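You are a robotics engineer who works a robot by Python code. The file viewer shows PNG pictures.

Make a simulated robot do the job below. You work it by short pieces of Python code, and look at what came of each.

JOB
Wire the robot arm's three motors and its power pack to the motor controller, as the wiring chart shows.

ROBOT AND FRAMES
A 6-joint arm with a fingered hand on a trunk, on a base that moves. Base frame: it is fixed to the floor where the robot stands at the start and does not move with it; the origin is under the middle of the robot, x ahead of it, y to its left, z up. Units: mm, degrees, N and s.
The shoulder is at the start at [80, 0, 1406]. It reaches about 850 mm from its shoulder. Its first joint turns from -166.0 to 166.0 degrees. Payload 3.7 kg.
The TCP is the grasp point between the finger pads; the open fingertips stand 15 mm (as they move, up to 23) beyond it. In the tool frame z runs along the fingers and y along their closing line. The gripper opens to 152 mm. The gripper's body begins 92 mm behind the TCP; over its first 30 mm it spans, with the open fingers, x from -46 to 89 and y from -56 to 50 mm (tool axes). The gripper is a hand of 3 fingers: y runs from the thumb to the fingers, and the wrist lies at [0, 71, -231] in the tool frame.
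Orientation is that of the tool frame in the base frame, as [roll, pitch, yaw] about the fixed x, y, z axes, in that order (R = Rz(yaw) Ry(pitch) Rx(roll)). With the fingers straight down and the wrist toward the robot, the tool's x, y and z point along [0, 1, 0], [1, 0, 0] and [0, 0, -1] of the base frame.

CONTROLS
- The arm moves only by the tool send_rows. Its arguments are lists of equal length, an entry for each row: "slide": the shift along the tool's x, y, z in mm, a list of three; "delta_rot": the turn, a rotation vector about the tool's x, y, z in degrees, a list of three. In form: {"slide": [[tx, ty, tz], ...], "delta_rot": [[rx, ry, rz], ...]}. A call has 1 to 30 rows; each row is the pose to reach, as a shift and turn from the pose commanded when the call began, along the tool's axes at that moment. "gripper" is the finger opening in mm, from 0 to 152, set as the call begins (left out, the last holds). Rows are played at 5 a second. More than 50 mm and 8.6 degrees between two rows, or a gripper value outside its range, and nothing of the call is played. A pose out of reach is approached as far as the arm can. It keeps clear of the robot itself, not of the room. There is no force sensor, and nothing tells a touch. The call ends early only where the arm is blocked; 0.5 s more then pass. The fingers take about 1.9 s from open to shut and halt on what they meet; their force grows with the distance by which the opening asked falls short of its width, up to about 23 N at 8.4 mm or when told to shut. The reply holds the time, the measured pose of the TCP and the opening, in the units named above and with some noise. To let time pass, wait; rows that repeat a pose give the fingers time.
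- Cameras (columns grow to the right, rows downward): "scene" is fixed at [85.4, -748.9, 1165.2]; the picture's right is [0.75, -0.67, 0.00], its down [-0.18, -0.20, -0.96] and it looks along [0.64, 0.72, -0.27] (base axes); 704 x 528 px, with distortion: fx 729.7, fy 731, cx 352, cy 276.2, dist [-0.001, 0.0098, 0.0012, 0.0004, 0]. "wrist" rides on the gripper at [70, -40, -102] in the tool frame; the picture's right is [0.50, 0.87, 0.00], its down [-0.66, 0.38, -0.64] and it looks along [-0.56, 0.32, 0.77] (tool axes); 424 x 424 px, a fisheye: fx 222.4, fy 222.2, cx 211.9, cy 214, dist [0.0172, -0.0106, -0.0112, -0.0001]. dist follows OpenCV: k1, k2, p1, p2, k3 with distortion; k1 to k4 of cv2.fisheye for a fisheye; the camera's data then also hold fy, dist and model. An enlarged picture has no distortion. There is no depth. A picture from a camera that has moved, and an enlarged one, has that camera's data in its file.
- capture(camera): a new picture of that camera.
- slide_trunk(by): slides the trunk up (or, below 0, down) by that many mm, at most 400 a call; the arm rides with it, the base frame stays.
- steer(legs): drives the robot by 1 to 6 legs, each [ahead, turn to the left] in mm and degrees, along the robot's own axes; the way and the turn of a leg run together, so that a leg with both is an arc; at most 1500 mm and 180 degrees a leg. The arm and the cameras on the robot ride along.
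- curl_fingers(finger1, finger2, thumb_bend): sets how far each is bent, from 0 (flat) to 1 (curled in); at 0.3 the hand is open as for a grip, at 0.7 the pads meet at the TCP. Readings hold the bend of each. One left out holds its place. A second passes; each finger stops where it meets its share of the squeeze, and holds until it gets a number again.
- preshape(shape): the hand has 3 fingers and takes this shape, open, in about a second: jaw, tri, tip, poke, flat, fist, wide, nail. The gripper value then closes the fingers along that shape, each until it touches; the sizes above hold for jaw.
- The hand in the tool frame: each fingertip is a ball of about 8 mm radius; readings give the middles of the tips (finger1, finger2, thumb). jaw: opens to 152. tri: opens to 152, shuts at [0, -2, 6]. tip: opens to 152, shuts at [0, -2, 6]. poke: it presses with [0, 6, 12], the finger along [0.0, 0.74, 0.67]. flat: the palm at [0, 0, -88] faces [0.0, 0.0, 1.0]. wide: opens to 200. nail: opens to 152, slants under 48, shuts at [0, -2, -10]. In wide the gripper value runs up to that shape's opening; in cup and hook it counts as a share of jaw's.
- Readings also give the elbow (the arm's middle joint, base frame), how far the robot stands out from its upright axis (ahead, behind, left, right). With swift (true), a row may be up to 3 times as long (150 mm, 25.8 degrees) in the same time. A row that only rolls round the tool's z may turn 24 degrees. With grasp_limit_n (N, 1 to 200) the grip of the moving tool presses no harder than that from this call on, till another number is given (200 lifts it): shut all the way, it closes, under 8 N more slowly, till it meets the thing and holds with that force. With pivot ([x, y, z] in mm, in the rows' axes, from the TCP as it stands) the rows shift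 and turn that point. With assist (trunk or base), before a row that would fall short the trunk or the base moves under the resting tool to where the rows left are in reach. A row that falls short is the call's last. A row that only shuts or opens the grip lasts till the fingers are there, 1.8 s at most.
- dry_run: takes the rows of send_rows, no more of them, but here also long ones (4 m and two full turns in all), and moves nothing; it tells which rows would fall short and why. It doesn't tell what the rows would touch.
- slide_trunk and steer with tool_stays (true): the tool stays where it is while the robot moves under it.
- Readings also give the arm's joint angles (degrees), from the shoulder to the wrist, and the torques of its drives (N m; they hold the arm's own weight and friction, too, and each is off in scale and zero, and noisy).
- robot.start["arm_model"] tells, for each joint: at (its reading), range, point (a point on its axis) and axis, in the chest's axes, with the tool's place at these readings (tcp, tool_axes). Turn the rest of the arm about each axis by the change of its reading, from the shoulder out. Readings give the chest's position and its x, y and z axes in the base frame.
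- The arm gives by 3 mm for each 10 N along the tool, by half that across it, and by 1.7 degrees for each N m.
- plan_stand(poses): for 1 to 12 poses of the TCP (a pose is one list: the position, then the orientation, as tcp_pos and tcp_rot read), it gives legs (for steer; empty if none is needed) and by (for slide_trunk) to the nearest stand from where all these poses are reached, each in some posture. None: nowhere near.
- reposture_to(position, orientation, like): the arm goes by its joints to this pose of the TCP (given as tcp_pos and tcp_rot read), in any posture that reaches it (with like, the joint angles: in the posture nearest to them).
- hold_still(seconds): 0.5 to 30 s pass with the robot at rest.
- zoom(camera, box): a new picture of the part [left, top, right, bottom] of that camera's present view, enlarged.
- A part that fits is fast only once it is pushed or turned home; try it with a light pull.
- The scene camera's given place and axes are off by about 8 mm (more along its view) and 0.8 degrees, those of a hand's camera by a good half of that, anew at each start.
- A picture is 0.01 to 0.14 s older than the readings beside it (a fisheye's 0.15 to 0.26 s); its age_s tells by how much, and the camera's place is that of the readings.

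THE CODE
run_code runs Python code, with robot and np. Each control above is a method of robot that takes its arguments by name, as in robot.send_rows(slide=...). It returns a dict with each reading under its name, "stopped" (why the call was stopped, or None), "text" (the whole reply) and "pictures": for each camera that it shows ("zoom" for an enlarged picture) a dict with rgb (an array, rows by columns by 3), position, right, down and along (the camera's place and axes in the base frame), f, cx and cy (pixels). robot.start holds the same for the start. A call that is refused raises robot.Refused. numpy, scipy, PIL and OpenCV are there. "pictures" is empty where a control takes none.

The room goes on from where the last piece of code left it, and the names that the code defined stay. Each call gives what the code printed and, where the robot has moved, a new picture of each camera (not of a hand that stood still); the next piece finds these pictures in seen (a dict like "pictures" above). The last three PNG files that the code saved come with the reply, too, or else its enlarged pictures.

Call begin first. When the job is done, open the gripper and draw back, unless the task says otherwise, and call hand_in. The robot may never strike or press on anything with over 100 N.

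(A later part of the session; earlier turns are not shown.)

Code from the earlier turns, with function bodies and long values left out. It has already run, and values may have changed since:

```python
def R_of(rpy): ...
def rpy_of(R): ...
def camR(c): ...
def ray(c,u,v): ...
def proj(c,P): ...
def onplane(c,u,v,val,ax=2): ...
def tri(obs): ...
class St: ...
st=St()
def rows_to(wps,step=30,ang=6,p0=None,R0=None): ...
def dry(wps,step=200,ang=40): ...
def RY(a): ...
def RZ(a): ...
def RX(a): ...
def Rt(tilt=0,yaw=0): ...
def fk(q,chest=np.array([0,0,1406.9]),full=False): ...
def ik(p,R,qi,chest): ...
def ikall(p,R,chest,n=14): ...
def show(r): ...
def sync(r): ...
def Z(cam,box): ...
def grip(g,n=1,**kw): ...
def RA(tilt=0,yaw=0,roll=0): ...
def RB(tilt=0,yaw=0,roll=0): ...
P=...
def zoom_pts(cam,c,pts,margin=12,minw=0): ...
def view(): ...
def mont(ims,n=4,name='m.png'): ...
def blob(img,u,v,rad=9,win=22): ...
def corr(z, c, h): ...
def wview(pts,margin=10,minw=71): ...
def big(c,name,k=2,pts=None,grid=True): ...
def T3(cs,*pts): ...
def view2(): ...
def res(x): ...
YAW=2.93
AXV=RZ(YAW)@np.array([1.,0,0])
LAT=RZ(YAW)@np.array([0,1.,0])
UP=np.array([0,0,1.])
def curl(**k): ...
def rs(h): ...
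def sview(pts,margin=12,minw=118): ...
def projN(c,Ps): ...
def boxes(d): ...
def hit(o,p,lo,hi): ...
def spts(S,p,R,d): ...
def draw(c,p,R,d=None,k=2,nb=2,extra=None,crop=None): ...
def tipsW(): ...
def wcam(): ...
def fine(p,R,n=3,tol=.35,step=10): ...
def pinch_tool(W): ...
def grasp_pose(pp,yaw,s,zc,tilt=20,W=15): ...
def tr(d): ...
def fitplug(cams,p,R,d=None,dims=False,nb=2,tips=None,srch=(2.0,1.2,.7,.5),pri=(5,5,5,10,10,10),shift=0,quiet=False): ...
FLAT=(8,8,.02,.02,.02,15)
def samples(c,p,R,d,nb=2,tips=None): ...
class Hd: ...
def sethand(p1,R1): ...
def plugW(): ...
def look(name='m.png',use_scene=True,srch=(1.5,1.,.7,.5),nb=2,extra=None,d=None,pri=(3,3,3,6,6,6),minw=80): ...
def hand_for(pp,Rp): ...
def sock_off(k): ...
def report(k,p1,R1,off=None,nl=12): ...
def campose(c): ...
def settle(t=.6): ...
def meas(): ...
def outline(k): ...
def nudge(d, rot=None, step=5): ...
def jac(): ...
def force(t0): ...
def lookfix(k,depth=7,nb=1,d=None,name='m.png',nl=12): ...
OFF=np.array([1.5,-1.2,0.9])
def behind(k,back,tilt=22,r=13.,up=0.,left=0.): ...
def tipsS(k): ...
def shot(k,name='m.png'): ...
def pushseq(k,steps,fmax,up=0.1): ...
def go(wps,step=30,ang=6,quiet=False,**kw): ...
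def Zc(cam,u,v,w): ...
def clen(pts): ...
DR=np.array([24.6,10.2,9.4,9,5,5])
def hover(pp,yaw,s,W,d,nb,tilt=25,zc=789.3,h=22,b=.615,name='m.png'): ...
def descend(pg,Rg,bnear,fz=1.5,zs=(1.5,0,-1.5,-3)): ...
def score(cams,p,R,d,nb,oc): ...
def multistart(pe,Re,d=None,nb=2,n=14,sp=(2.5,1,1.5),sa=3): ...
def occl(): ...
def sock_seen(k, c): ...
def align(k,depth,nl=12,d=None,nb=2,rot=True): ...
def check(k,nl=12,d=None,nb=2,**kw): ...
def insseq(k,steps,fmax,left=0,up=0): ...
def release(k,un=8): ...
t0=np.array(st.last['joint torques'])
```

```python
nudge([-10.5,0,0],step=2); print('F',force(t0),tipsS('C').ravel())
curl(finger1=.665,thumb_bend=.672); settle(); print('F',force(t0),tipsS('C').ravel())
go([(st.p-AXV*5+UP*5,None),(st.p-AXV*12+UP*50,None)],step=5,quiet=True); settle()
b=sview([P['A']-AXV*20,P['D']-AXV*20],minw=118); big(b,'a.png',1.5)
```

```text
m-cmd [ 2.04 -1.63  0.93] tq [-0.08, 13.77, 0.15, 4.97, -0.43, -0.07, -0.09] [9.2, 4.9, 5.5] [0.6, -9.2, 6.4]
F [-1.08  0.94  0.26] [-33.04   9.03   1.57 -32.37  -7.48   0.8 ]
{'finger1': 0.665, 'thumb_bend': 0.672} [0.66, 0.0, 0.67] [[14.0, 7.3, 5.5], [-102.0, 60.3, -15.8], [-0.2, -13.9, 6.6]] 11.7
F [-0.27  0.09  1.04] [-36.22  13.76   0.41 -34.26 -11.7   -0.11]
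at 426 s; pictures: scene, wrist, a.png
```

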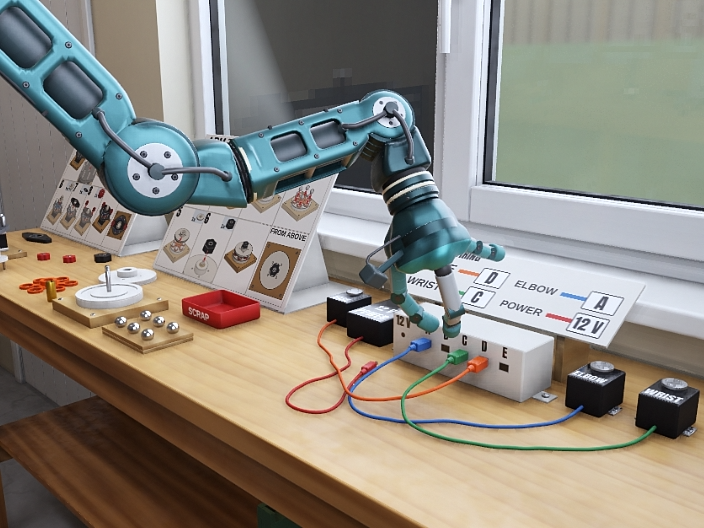

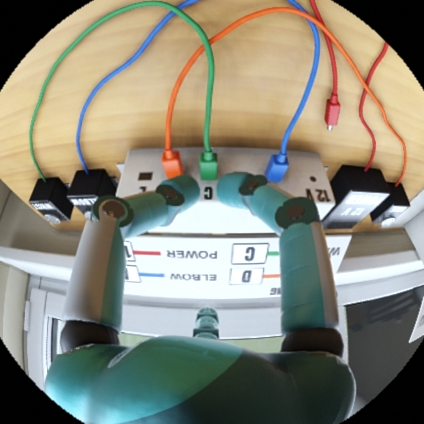

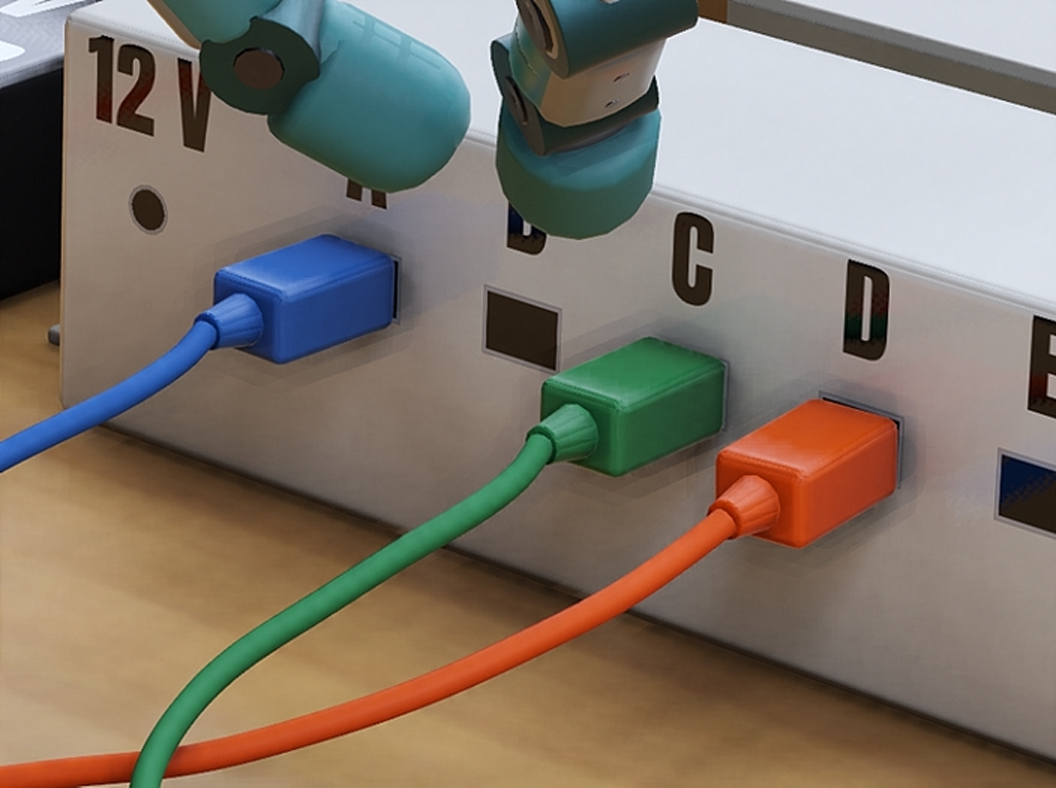

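```python
def behind2(k,back,tilt=21,yaw=0,roll=0,r=10.,up=0.,left=0.):
    R=RB(tilt,YAW+yaw,roll); mid=np.array([.433*r,-.25*r,6.]); return P[k]-AXV*back+UP*up+LAT*left-R@mid-OFF,R
curl(finger1=.655,thumb_bend=.655)
go([behind2('D',43,yaw=5,roll=5,up=40,left=.7),behind2('D',42,yaw=5,roll=5,up=-1.5,left=.7)],step=6,ang=2,quiet=True)
settle(); t0=np.array(st.last['joint torques']); print(tipsS('D').ravel())
curl(finger1=.68,thumb_bend=.68); settle(); print(force(t0),tipsS('D').ravel()); shot('D')
```

```text
{'finger1': 0.655, 'thumb_bend': 0.655} [0.65, 0.0, 0.65] [[14.9, 9.1, 5.7], [-102.0, 60.3, -15.8], [-0.5, -17.9, 6.1]] 15.7
[-47.49  16.    -0.49 -44.74 -14.81  -3.57]
{'finger1': 0.68, 'thumb_bend': 0.68} [0.68, 0.0, 0.68] [[9.4, 6.3, 6.9], [-102.0, 60.3, -15.8], [0.3, -12.2, 6.7]] 5.9
[ 0.77 -0.5  -1.11] [-43.59  11.1   -0.98 -43.11  -9.41  -3.03]
at 432 s; pictures: scene, wrist, m.png
```

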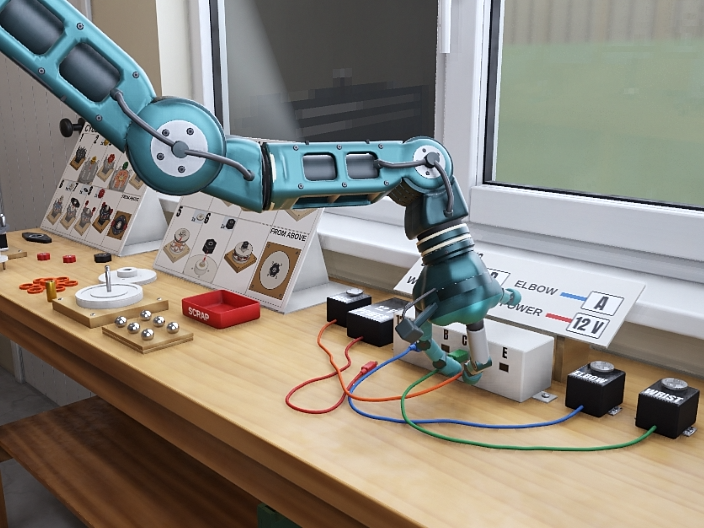

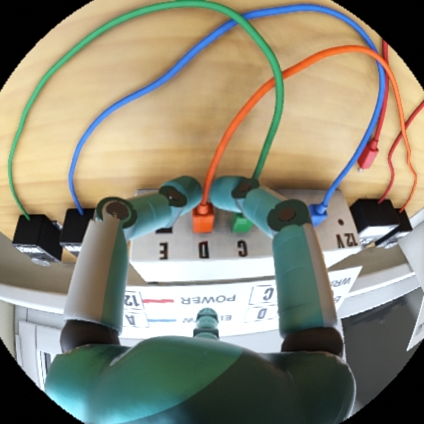

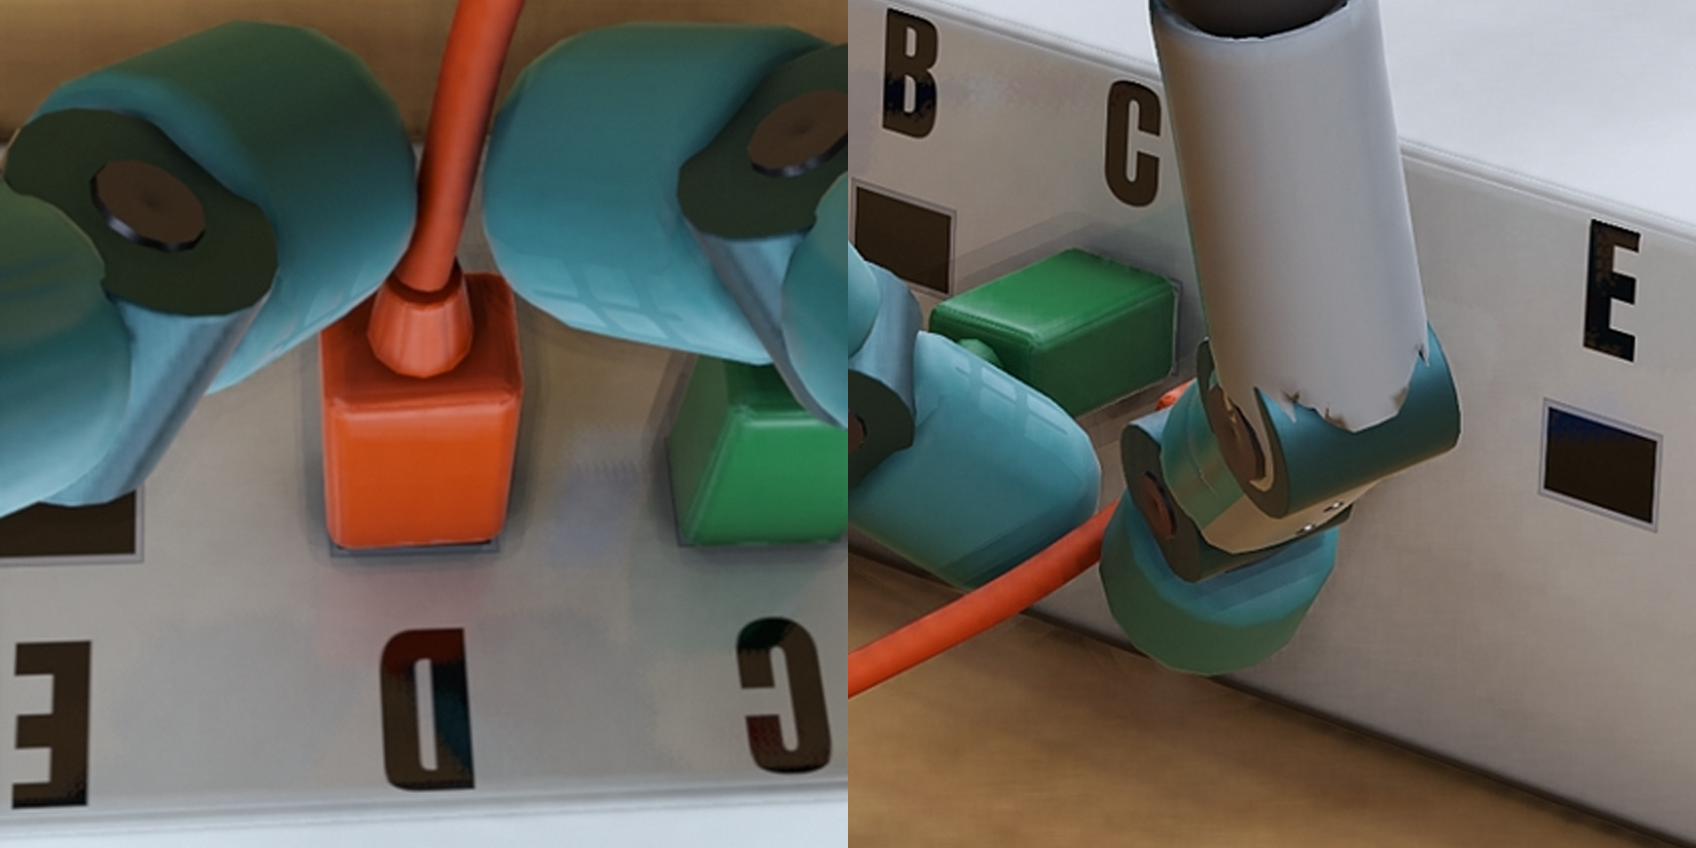

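```python
nudge([5,-.6,.3],step=2); curl(finger1=.70,thumb_bend=.70); settle(); print(force(t0),tipsS('D').ravel())
pushseq('D',[4,3,3,3,3],13,up=.17)
```

```text
m-cmd [ 1.12 -0.6   2.11] tq [0.04, 15.25, -0.22, 5.36, -0.36, 0.31, 0.09] [9.4, 6.3, 6.9] [0.3, -12.2, 6.7]
{'finger1': 0.7, 'thumb_bend': 0.7} [0.69, 0.0, 0.69] [[8.1, 5.1, 6.0], [-102.0, 60.3, -15.8], [-0.7, -8.8, 5.7]] 1.0
[ 2.97 -0.07  0.07] [-38.33   8.48   0.07 -36.37  -7.83  -0.82]
m-cmd [ 1.39 -0.17  0.49] tq [-0.67, 17.95, 0.47, 6.37, -0.22, 0.89, 0.29] [9.6, 4.7, 5.5] [0.0, -10.1, 6.1]
F [3.06 0.44 1.54] [-34.89   9.94   0.01 -32.31  -7.42  -1.84]
m-cmd [-2.58 -1.47 -0.05] tq [-1.95, 19.12, 0.28, 7.3, 0.27, 1.73, 0.63] [7.4, 4.7, 7.5] [0.6, -9.9, 6.8]
F [7.47 0.74 0.32] [-33.31   7.87  -1.29 -33.5   -8.19  -2.63]
m-cmd [-5.08 -1.46 -0.01] tq [-3.41, 20.71, 0.27, 8.19, 0.73, 2.37, 0.83] [8.9, 5.0, 7.5] [0.1, -9.0, 7.4]
F [10.6   1.96  0.99] [-33.96   8.84  -1.04 -32.07  -7.54  -2.26]
m-cmd [-5.34 -2.02 -0.07] tq [-3.68, 22.2, 0.24, 9.65, 0.72, 3.04, 1.08] [10.1, 5.8, 7.1] [-0.3, -11.0, 8.4]
F [13.41  1.02  1.37] [-32.13   9.5   -0.28 -29.45  -9.91  -3.18]
at 443 s; pictures: scene, wrist, a.png
```

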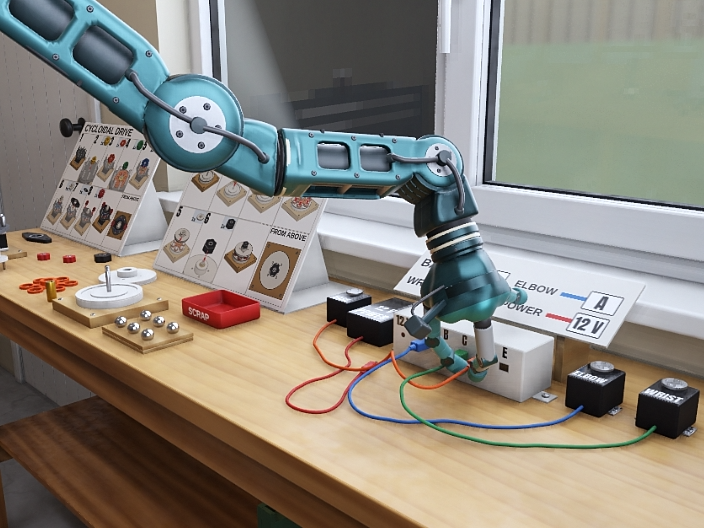

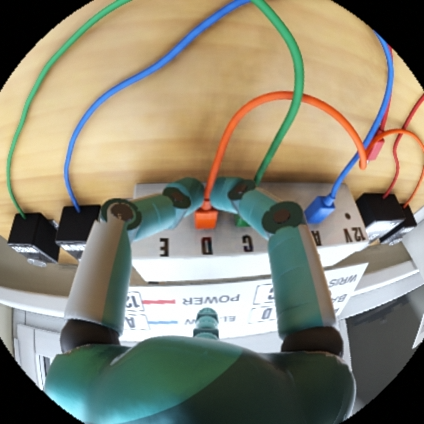

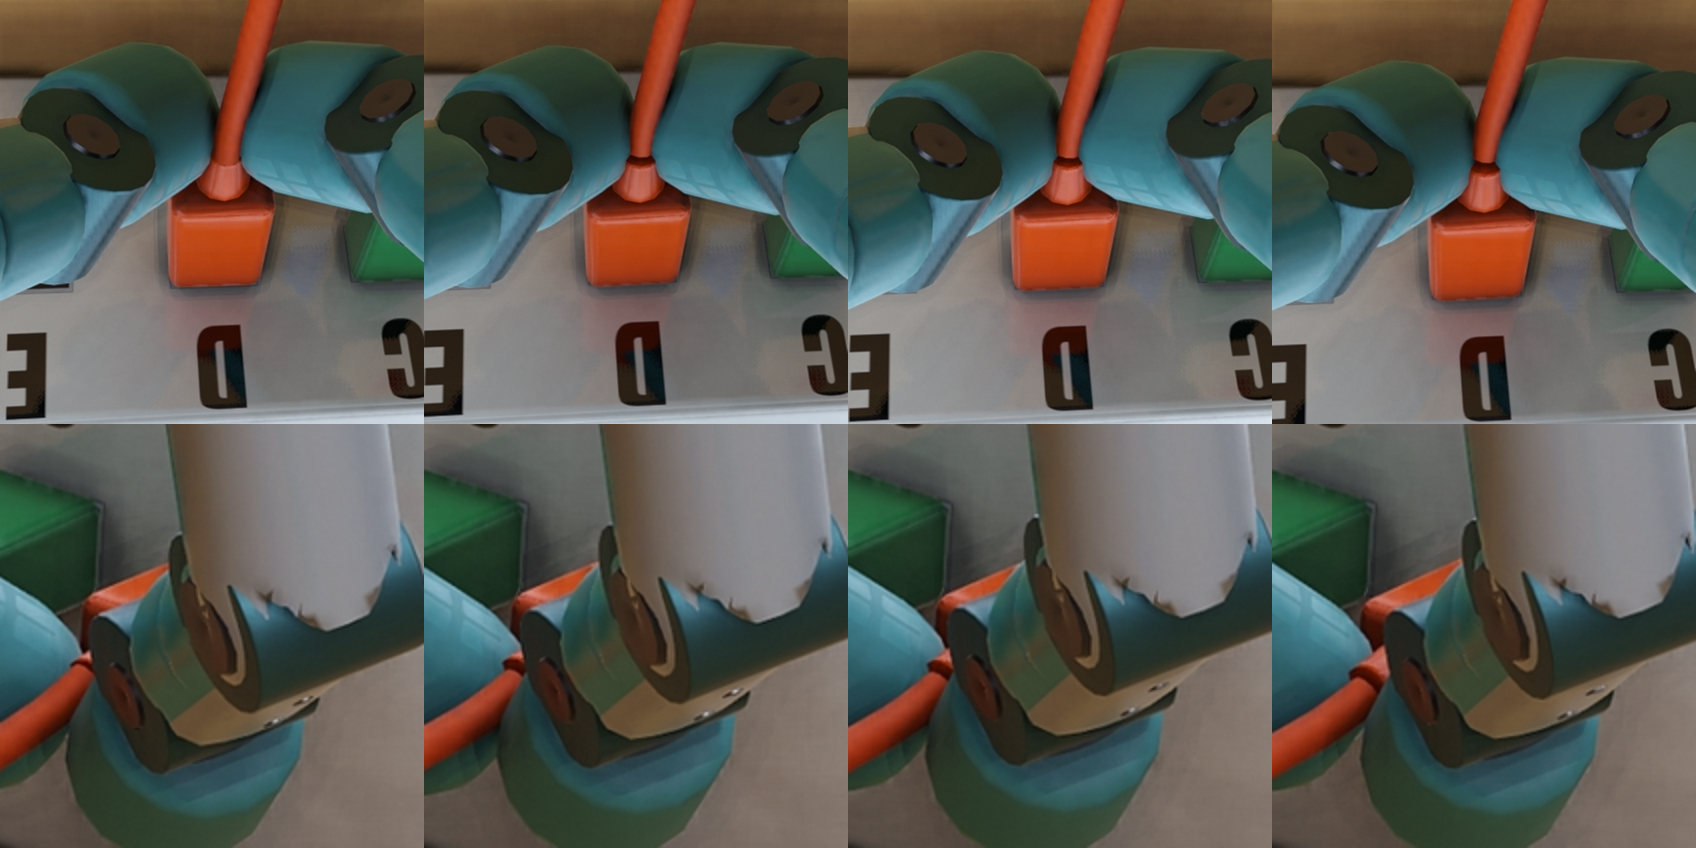

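```python
nudge([-7.5,0,-.5],step=2); print('F',force(t0),tipsS('D').ravel())
curl(finger1=.672,thumb_bend=.662); settle(); print('F',force(t0),tipsS('D').ravel())
go([(st.p-AXV*5+UP*5,None),(st.p-AXV*12+UP*60,None)],step=5,quiet=True); settle(1.5)
b=sview([P['A']-AXV*20,P['D']-AXV*20],minw=118); big(b,'a.png',1.5)
b=sview([[690,-100,790]],minw=200); big(b,'b.png',1.5)
```

```text
m-cmd [-0.1  -2.19 -0.2 ] tq [-0.81, 18.46, 0.22, 6.93, -0.19, 1.05, 0.27] [9.2, 5.1, 6.1] [0.2, -8.8, 5.6]
F [3.4  0.54 2.38] [-34.15   8.19   0.03 -32.17  -8.24  -0.77]
{'finger1': 0.672, 'thumb_bend': 0.662} [0.67, 0.0, 0.66] [[12.6, 7.5, 6.4], [-102.0, 60.3, -15.8], [0.3, -16.4, 5.7]] 11.9
F [ 0.    0.1  -0.02] [-34.11  12.91   1.51 -33.21 -13.87  -0.78]
at 451 s; pictures: scene, wrist, a.png, b.png
```

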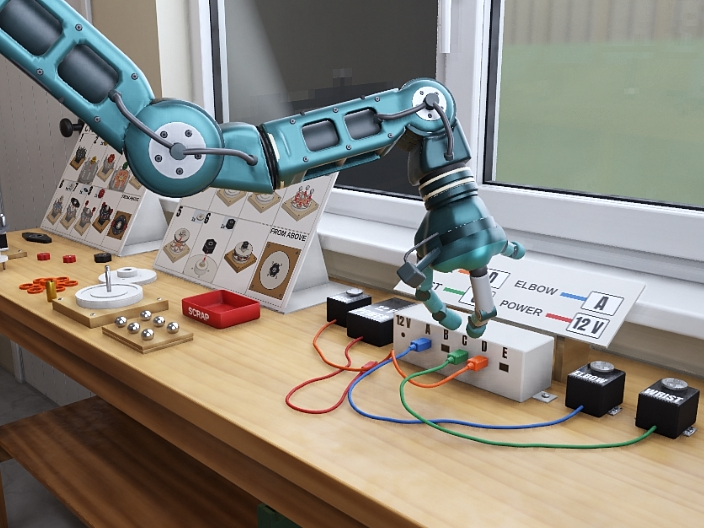

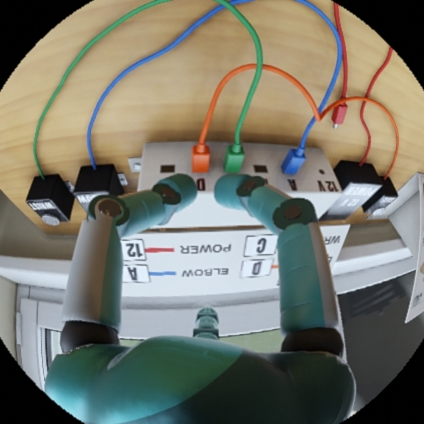

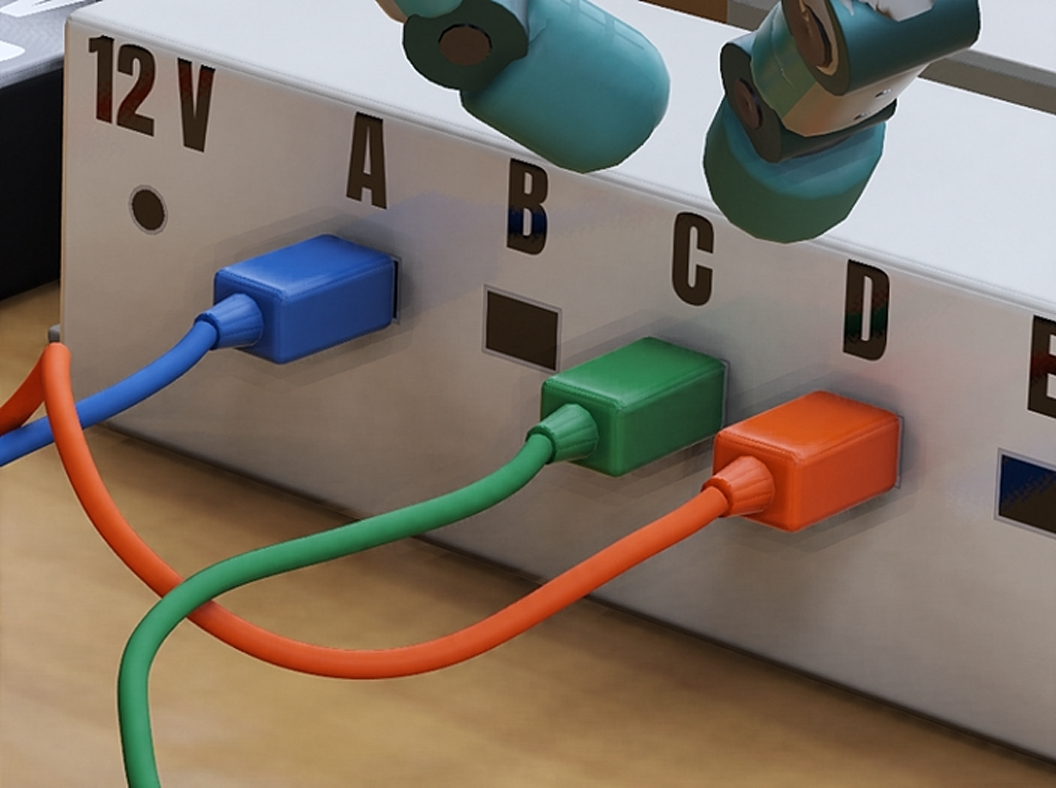

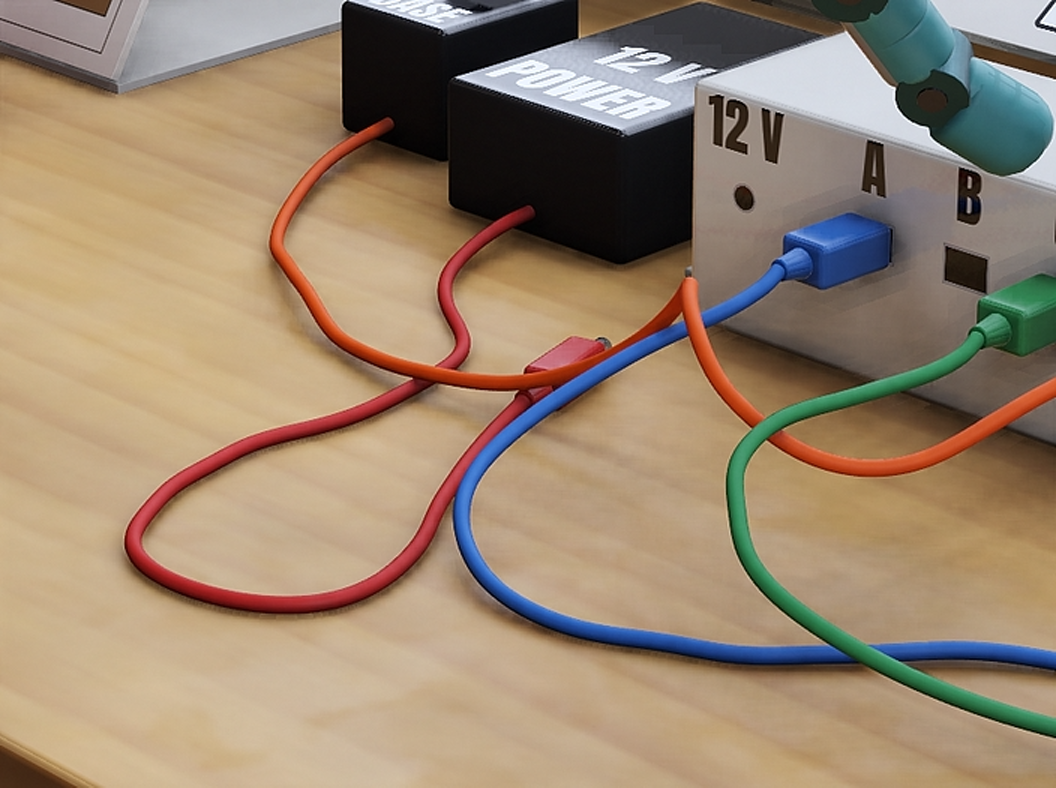

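```python
curl(finger1=.5,thumb_bend=.5)
print(dry([([720,-90,895],RB(24,0))],40,8)[:80])
go(([720,-90,895],RB(24,0)),step=20); settle()
cwA=wview([[715,-95,795]],minw=170); csA=sview([[715,-95,795]],minw=170)
big(cwA,'a.png',2); big(csA,'b.png',1.5)
```

```text
{'finger1': 0.5, 'thumb_bend': 0.5} [0.51, 0.0, 0.43] [[38.8, 22.1, 5.1], [-102.0, 60.3, -15.8], [0.1, -46.0, 5.8]] 63.8
every row is in reach
fingertips at the last pose, as now bent (base frame): [[7
t 453.8 tcp [719.8, -91.4, 894.7] [167.6, 20.7, 147.7] gap 62.9 q [3.9, 26.5, 0.0, 85.9, -35.3, -105.4, -68.2] stopped None
at 454 s; pictures: scene, wrist, a.png, b.png
```

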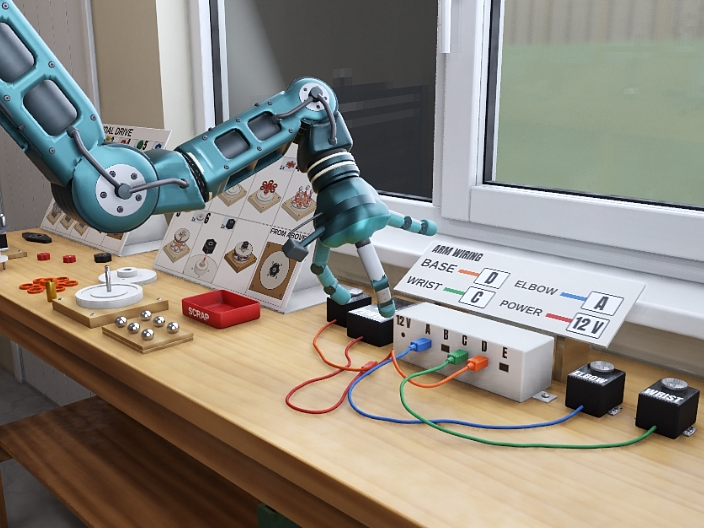

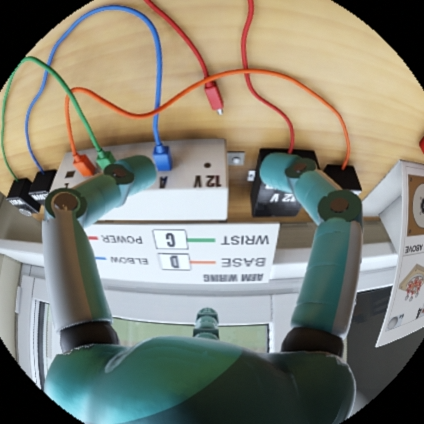

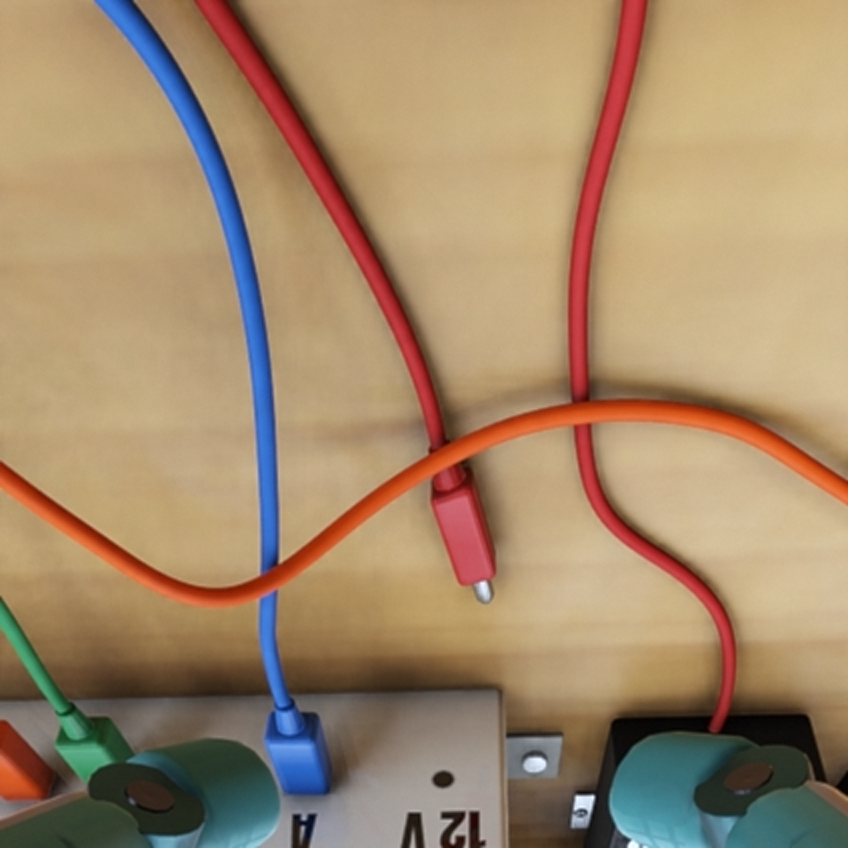

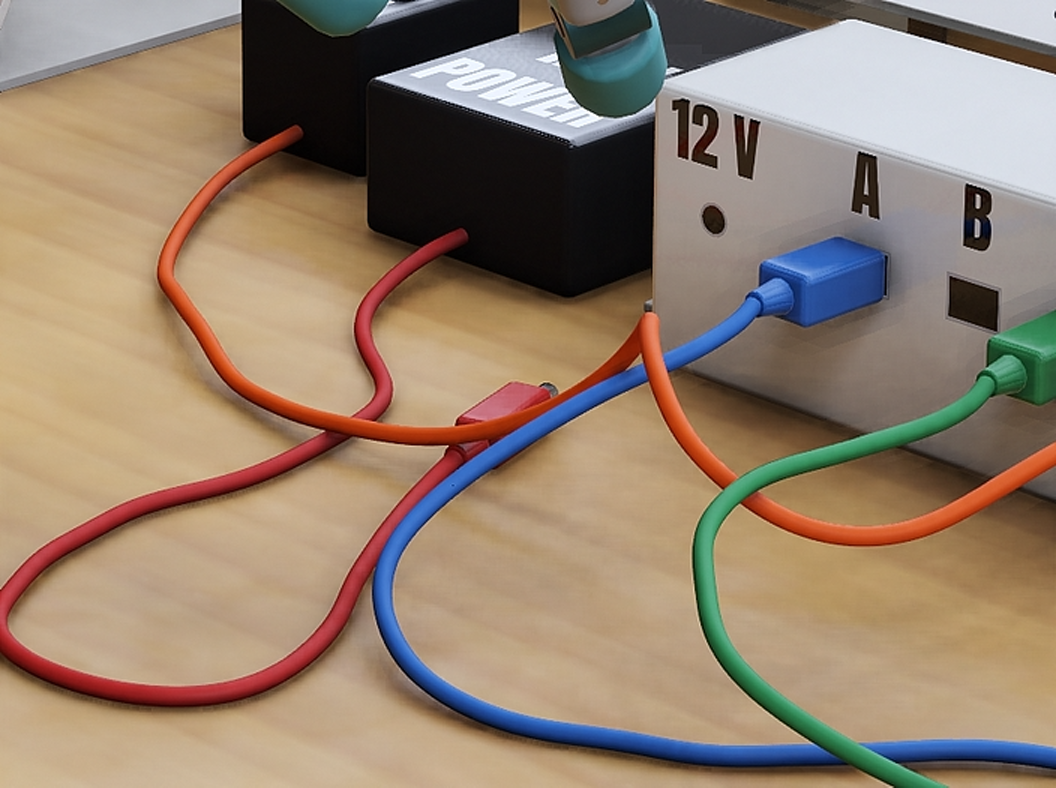

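```python
def curve3d(cw,wp,kw,cs,sp,ks):
    sp=np.array(sp,float);D=np.concatenate([np.linspace(a,b,25) for a,b in zip(sp[:-1],sp[1:])])/ks
    for u,v in wp:
        best=[]
        for q in D:
            X,e=tri([(cw,u/kw,v/kw),(cs,*q)]); best.append((e[0],X))
        es=np.array([b[0] for b in best]); idx=[i for i in range(1,len(es)-1) if es[i]<=es[i-1] and es[i]<es[i+1] and es[i]<.8 and 778<best[i][1][2]<860]
        print((u,v),[best[i][1].round(0) for i in idx])
curve3d(cwA,[(10,475),(100,540),(170,587),(220,597),(270,582),(350,520),(440,460),(520,422),(580,412),(680,415),(760,437),(840,490)],2,csA,[(300,132),(230,170),(185,220),(165,270),(195,325),(235,385),(320,420),(420,436),(490,431),(560,403),(620,362),(648,318),(660,385),(700,455),(750,500),(860,537),(960,512),(1050,455)],1.5)
pe=onplane(cwA,476/2,580/2,790);pe[2]=785.8
cw=wview([pe-[8,0,0]],minw=72);cs_=sview([pe])
pr,Rr,_=fitplug([cw,cs_],pe,RZ(14),d=DR,nb=1,pri=FLAT,srch=(3,2,1.2,.7,.5),shift=.7)
mont([draw(cw,pr,Rr,DR,nb=1,crop=600),draw(cs_,pr,Rr,DR,nb=1,crop=600)],2)
```

```text
(10, 475) [array([ 672., -167.,  837.]), array([ 677., -173.,  829.]), array([ 691., -187.,  806.])]
(100, 540) [array([ 685., -158.,  836.]), array([ 687., -159.,  833.]), array([ 714., -181.,  793.])]
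(170, 587) [array([ 696., -149.,  833.]), array([ 736., -174.,  782.])]
(220, 597) [array([ 703., -142.,  828.]), array([ 703., -142.,  828.])]
(270, 582) [array([ 706., -133.,  819.]), array([ 714., -136.,  809.]), array([ 737., -145.,  779.])]
(350, 520) [array([ 702., -115.,  802.]), array([ 703., -116.,  802.])]
(440, 460) [array([695., -94., 791.])]
(520, 422) [array([688., -76., 789.])]
(580, 412) [array([652., -73., 856.]), array([687., -63., 786.])]
(680, 415) [array([658., -57., 844.]), array([688., -40., 784.])]
(760, 437) [array([667., -39., 833.]), array([667., -38., 831.]), array([694., -19., 782.]), array([696., -18., 779.])]
(840, 490) [array([685., -13., 817.]), array([706.,   6., 782.])]
fit p [726.22 -84.25 785.8 ] rpy [ 0.    0.   17.47]  n 108 med 0.08 [-0.4   0.72 -0.63 -0.35]
at 454 s; pictures: m.png
```

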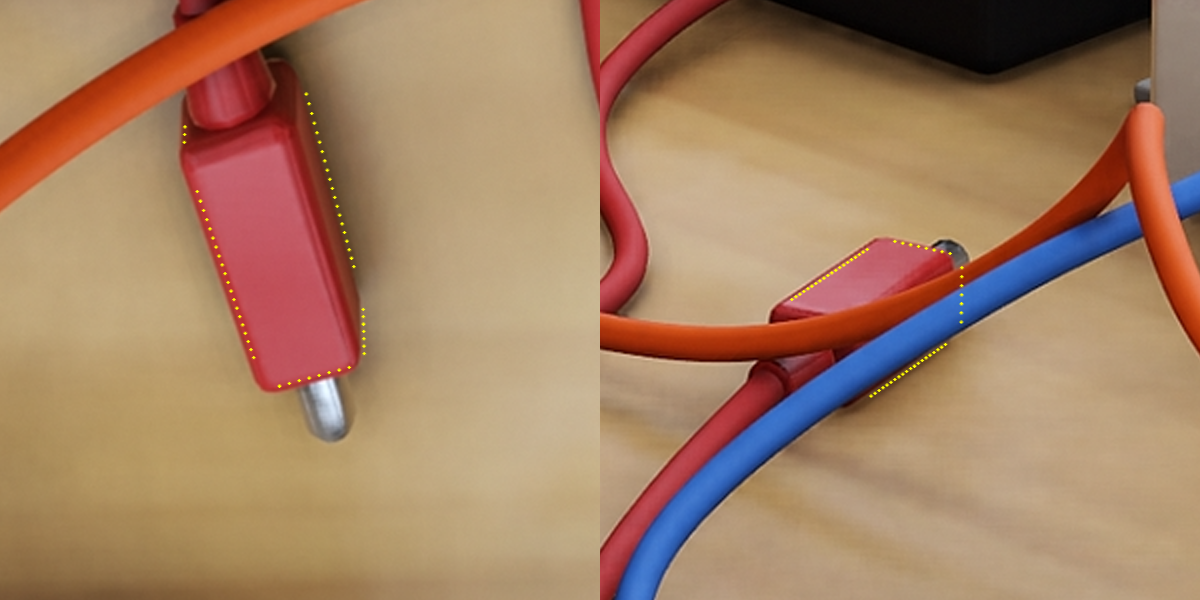

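```python
curl(finger1=.635,thumb_bend=.635)
pg,Rg=grasp_pose(pr,16,13,791.5,24,10.5)
print(dry([(pg+[0,0,60],Rg),(pg,Rg)],30,8)[:200])
go((pg+[0,0,60]-OFF,Rg),step=15,quiet=True)
go((pg+[0,0,25]-OFF,Rg),step=6,quiet=True); settle(); t0=np.array(st.last['joint torques'])
cw=wview([pr-[8,0,0]],minw=90)
p1,R1,_=fitplug([cw],pr,Rr,d=DR,nb=1,pri=(1.5,1.5,.02,.02,.02,3),srch=(2,1.2,.7,.5),tips=occl())
print(st.m[0]-st.p); cs_=sview([pr+[-10,-20,20]],minw=140); mont([draw(cw,p1,R1,DR,nb=1,extra=tipsW()),big(cs_,None,1.3)],2)
```

```text
{'finger1': 0.635, 'thumb_bend': 0.635} [0.63, 0.0, 0.63] [[19.5, 10.9, 5.4], [-102.0, 60.3, -15.8], [0.0, -21.3, 5.8]] 22.9
every row is in reach
fingertips at the last pose, as now bent (base frame): [[706.0, -72.0, 791.0], [817.0, -59.0, 864.0], [717.0, -107.0, 792.0]]
fit p [727.49 -83.38 785.8 ] rpy [ 0.   0.  18.7]  n 58 med 0.19 
[ 1.54 -0.96  2.73]
at 459 s; pictures: scene, wrist, m.png
```

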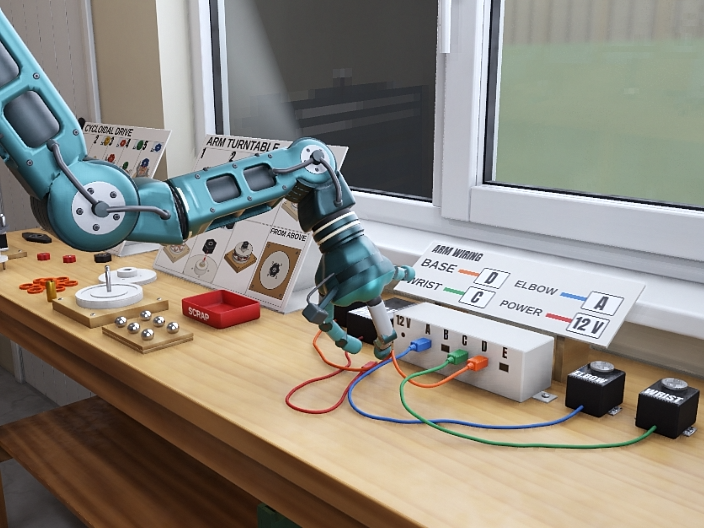

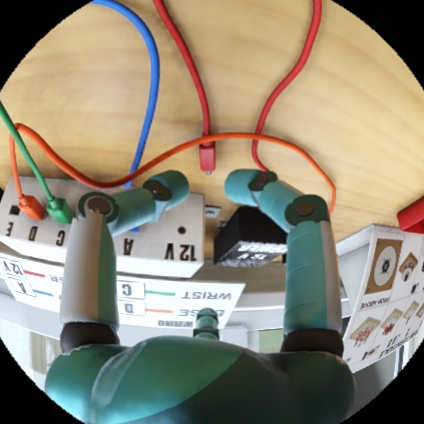

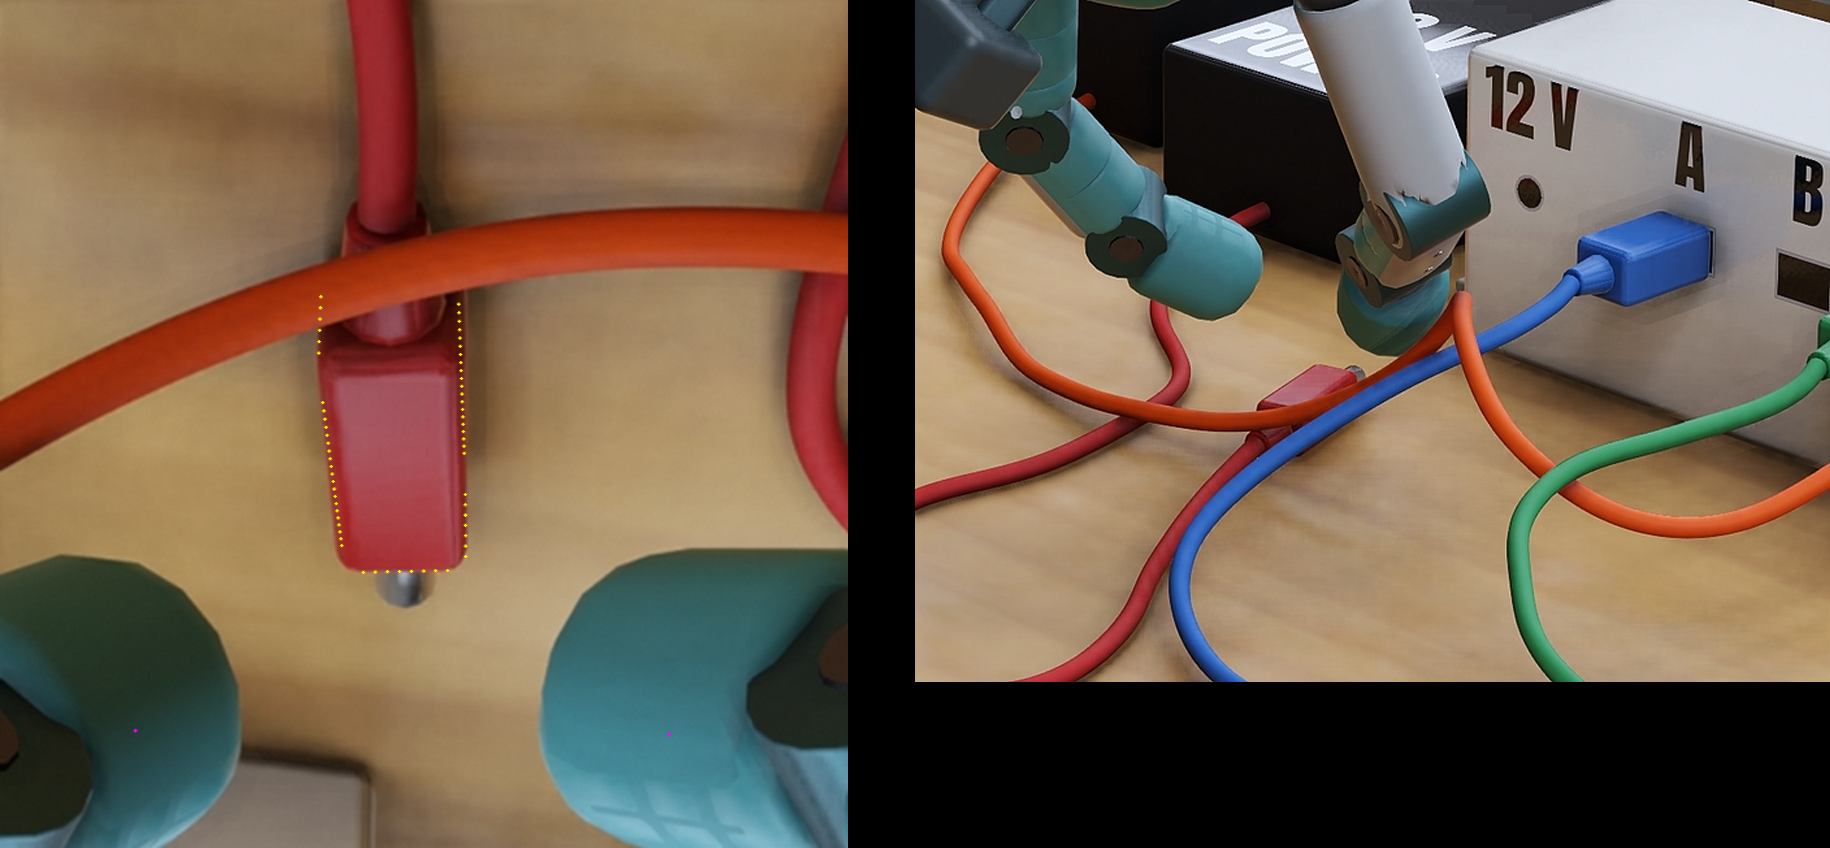

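```python
p1=np.array([726.9,-83.8,785.8]);y1=17.8
pg,Rg=grasp_pose(p1,y1,14.5,791.5,24,10.5)
go((pg+[0,0,9]-OFF,Rg),step=4,quiet=True); curl(finger1=.655,thumb_bend=.655)
go((pg+[0,0,3.5]-OFF,Rg),step=3,quiet=True); settle(); print(force(t0),(tipsW()[[0,2]]-p1)@RZ(y1),tipsW()[1])
cw=wview([p1-[8,0,0]],minw=100); cs_=sview([p1+[0,-15,15]]); mont([big(cw,None,1.5,tipsW()),big(cs_,None,1.2,tipsW())],2)
```

```text
{'finger1': 0.655, 'thumb_bend': 0.655} [0.65, 0.0, 0.65] [[15.1, 9.3, 6.2], [-102.0, 60.3, -15.8], [0.0, -17.4, 5.7]] 15.4
[ 0.64 -0.07 -0.29] [[-14.95  16.19  10.05]
 [-15.48 -14.48  10.27]] [813.96 -54.56 867.78]
at 462 s; pictures: scene, wrist, m.png
```

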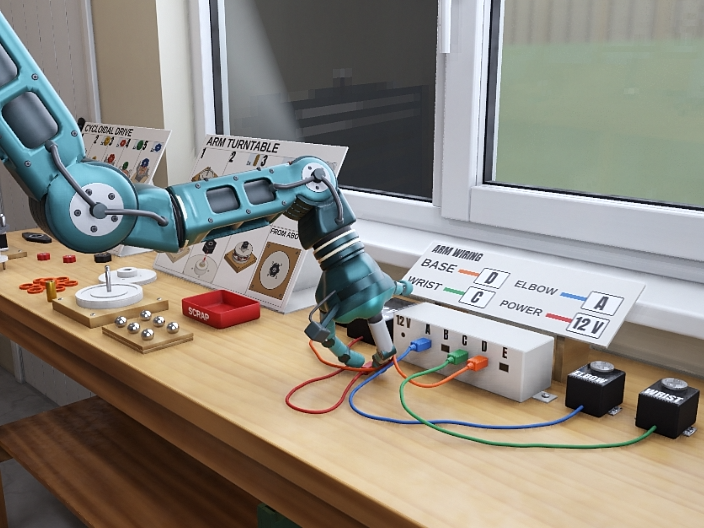

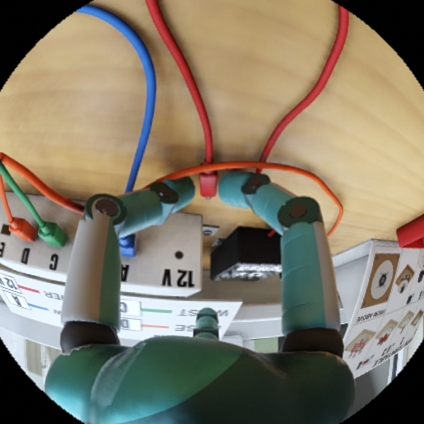

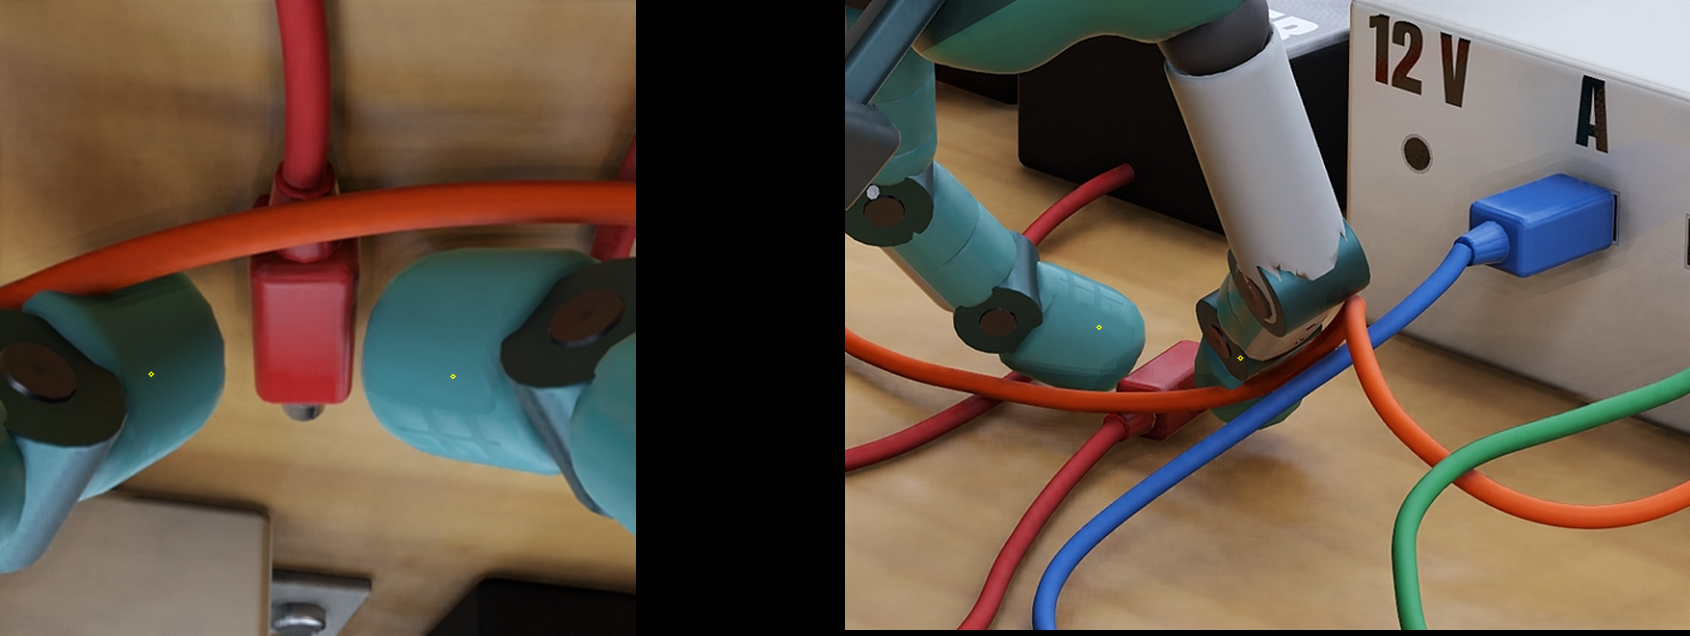

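```python
ims=[]
go((st.p+RZ(y1)@[-2.2,1.1,-3.2],None),step=2,quiet=True); settle(); print(force(t0),(tipsW()[[0,2]]-p1)@RZ(y1)); ims.append(wview([p1-[8,0,0]],minw=90)['rgb'])
curl(finger1=.668,thumb_bend=.668); settle(); print(force(t0),(tipsW()[[0,2]]-p1)@RZ(y1)); ims.append(wview([p1-[8,0,0]],minw=90)['rgb'])
go((st.p+[0,0,-1.2],None),quiet=True); settle(); print(force(t0),(tipsW()[[0,2]]-p1)@RZ(y1)); ims.append(wview([p1-[8,0,0]],minw=90)['rgb'])
mont(ims,3,'a.png')
```

```text
[-0.06  0.33  0.09] [[-17.36  16.9    7.19]
 [-17.89 -13.77   7.4 ]]
{'finger1': 0.668, 'thumb_bend': 0.668} [0.66, 0.0, 0.65] [[14.5, 8.1, 6.1], [-102.0, 60.3, -15.8], [0.8, -16.3, 5.7]] 13.4
[ 0.72  0.1  -0.42] [[-17.5   15.47   7.25]
 [-18.03 -12.51   7.35]]
[-0.12 -0.03 -0.54] [[-17.76  14.79   7.28]
 [-18.28 -13.19   7.38]]
at 466 s; pictures: scene, wrist, a.png
```

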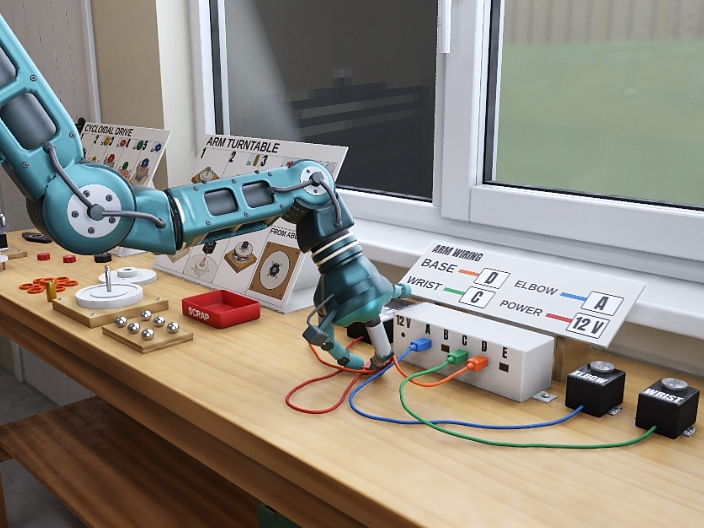

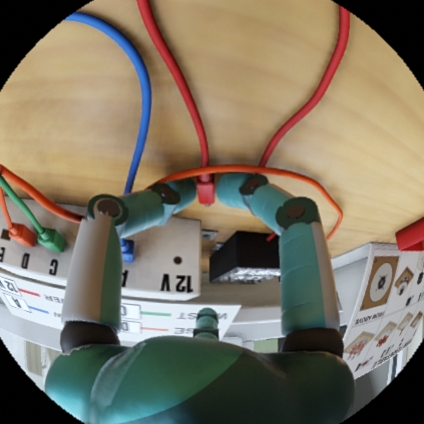

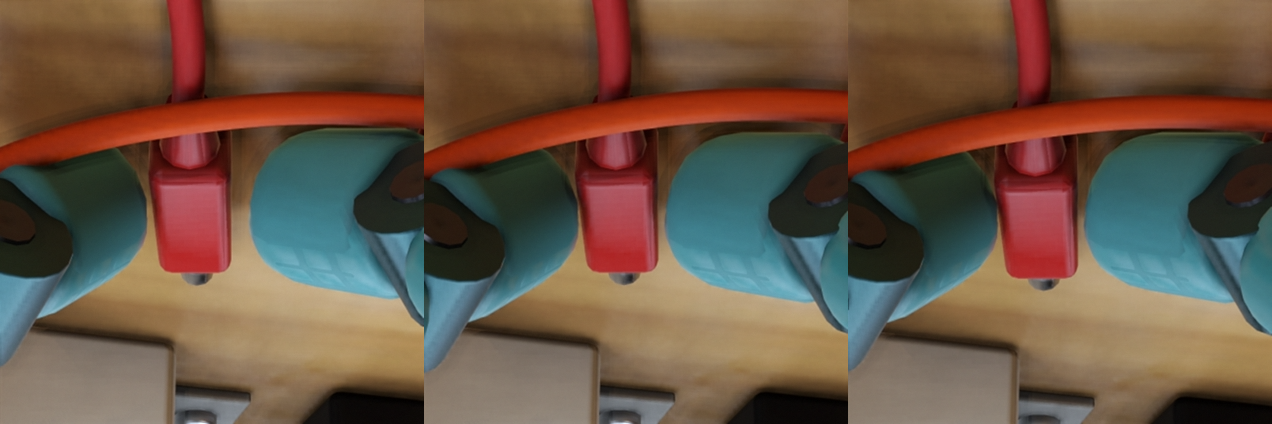

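```python
ims=[]
go((st.p+[0,0,-1.1],None),quiet=True); settle(); print(force(t0),(tipsW()[[0,2]]-p1)@RZ(y1))
curl(finger1=.692,thumb_bend=.685); settle(); print(force(t0),(tipsW()[[0,2]]-p1)@RZ(y1)); ims.append(wview([p1-[8,0,0]],minw=90)['rgb'])
sethand(p1+RZ(y1)@[1.5,0,0.5],RZ(y1))
go((st.p+RZ(y1)@[3,0,11],None),step=3,quiet=True); settle(); print(force(t0),(tipsW()[[0,2]]-p1)@RZ(y1)); ims.append(wview([p1-[8,0,-10]],minw=90)['rgb'])
mont(ims,3,'a.png'); big(sview([p1+[0,-15,15]]),'b.png',1.3)
```

```text
[-0.51  1.41 -1.79] [[-18.02  14.42   7.3 ]
 [-17.04 -12.95   6.91]]
{'finger1': 0.692, 'thumb_bend': 0.685} [0.67, 0.0, 0.66] [[11.0, 5.8, 7.6], [-102.0, 60.3, -15.8], [-0.2, -12.5, 2.6]] 7.5
[ 1.57 -0.97 -3.19] [[-15.66  11.42   6.38]
 [-17.    -9.22  11.38]]
in hand [-6.21  2.54 19.95] [-0.31  4.23  0.09]
[ 0.78 -0.41 -0.11] [[-13.68  12.33  15.28]
 [-15.01  -8.33  20.26]]
at 471 s; pictures: scene, wrist, a.png, b.png
```

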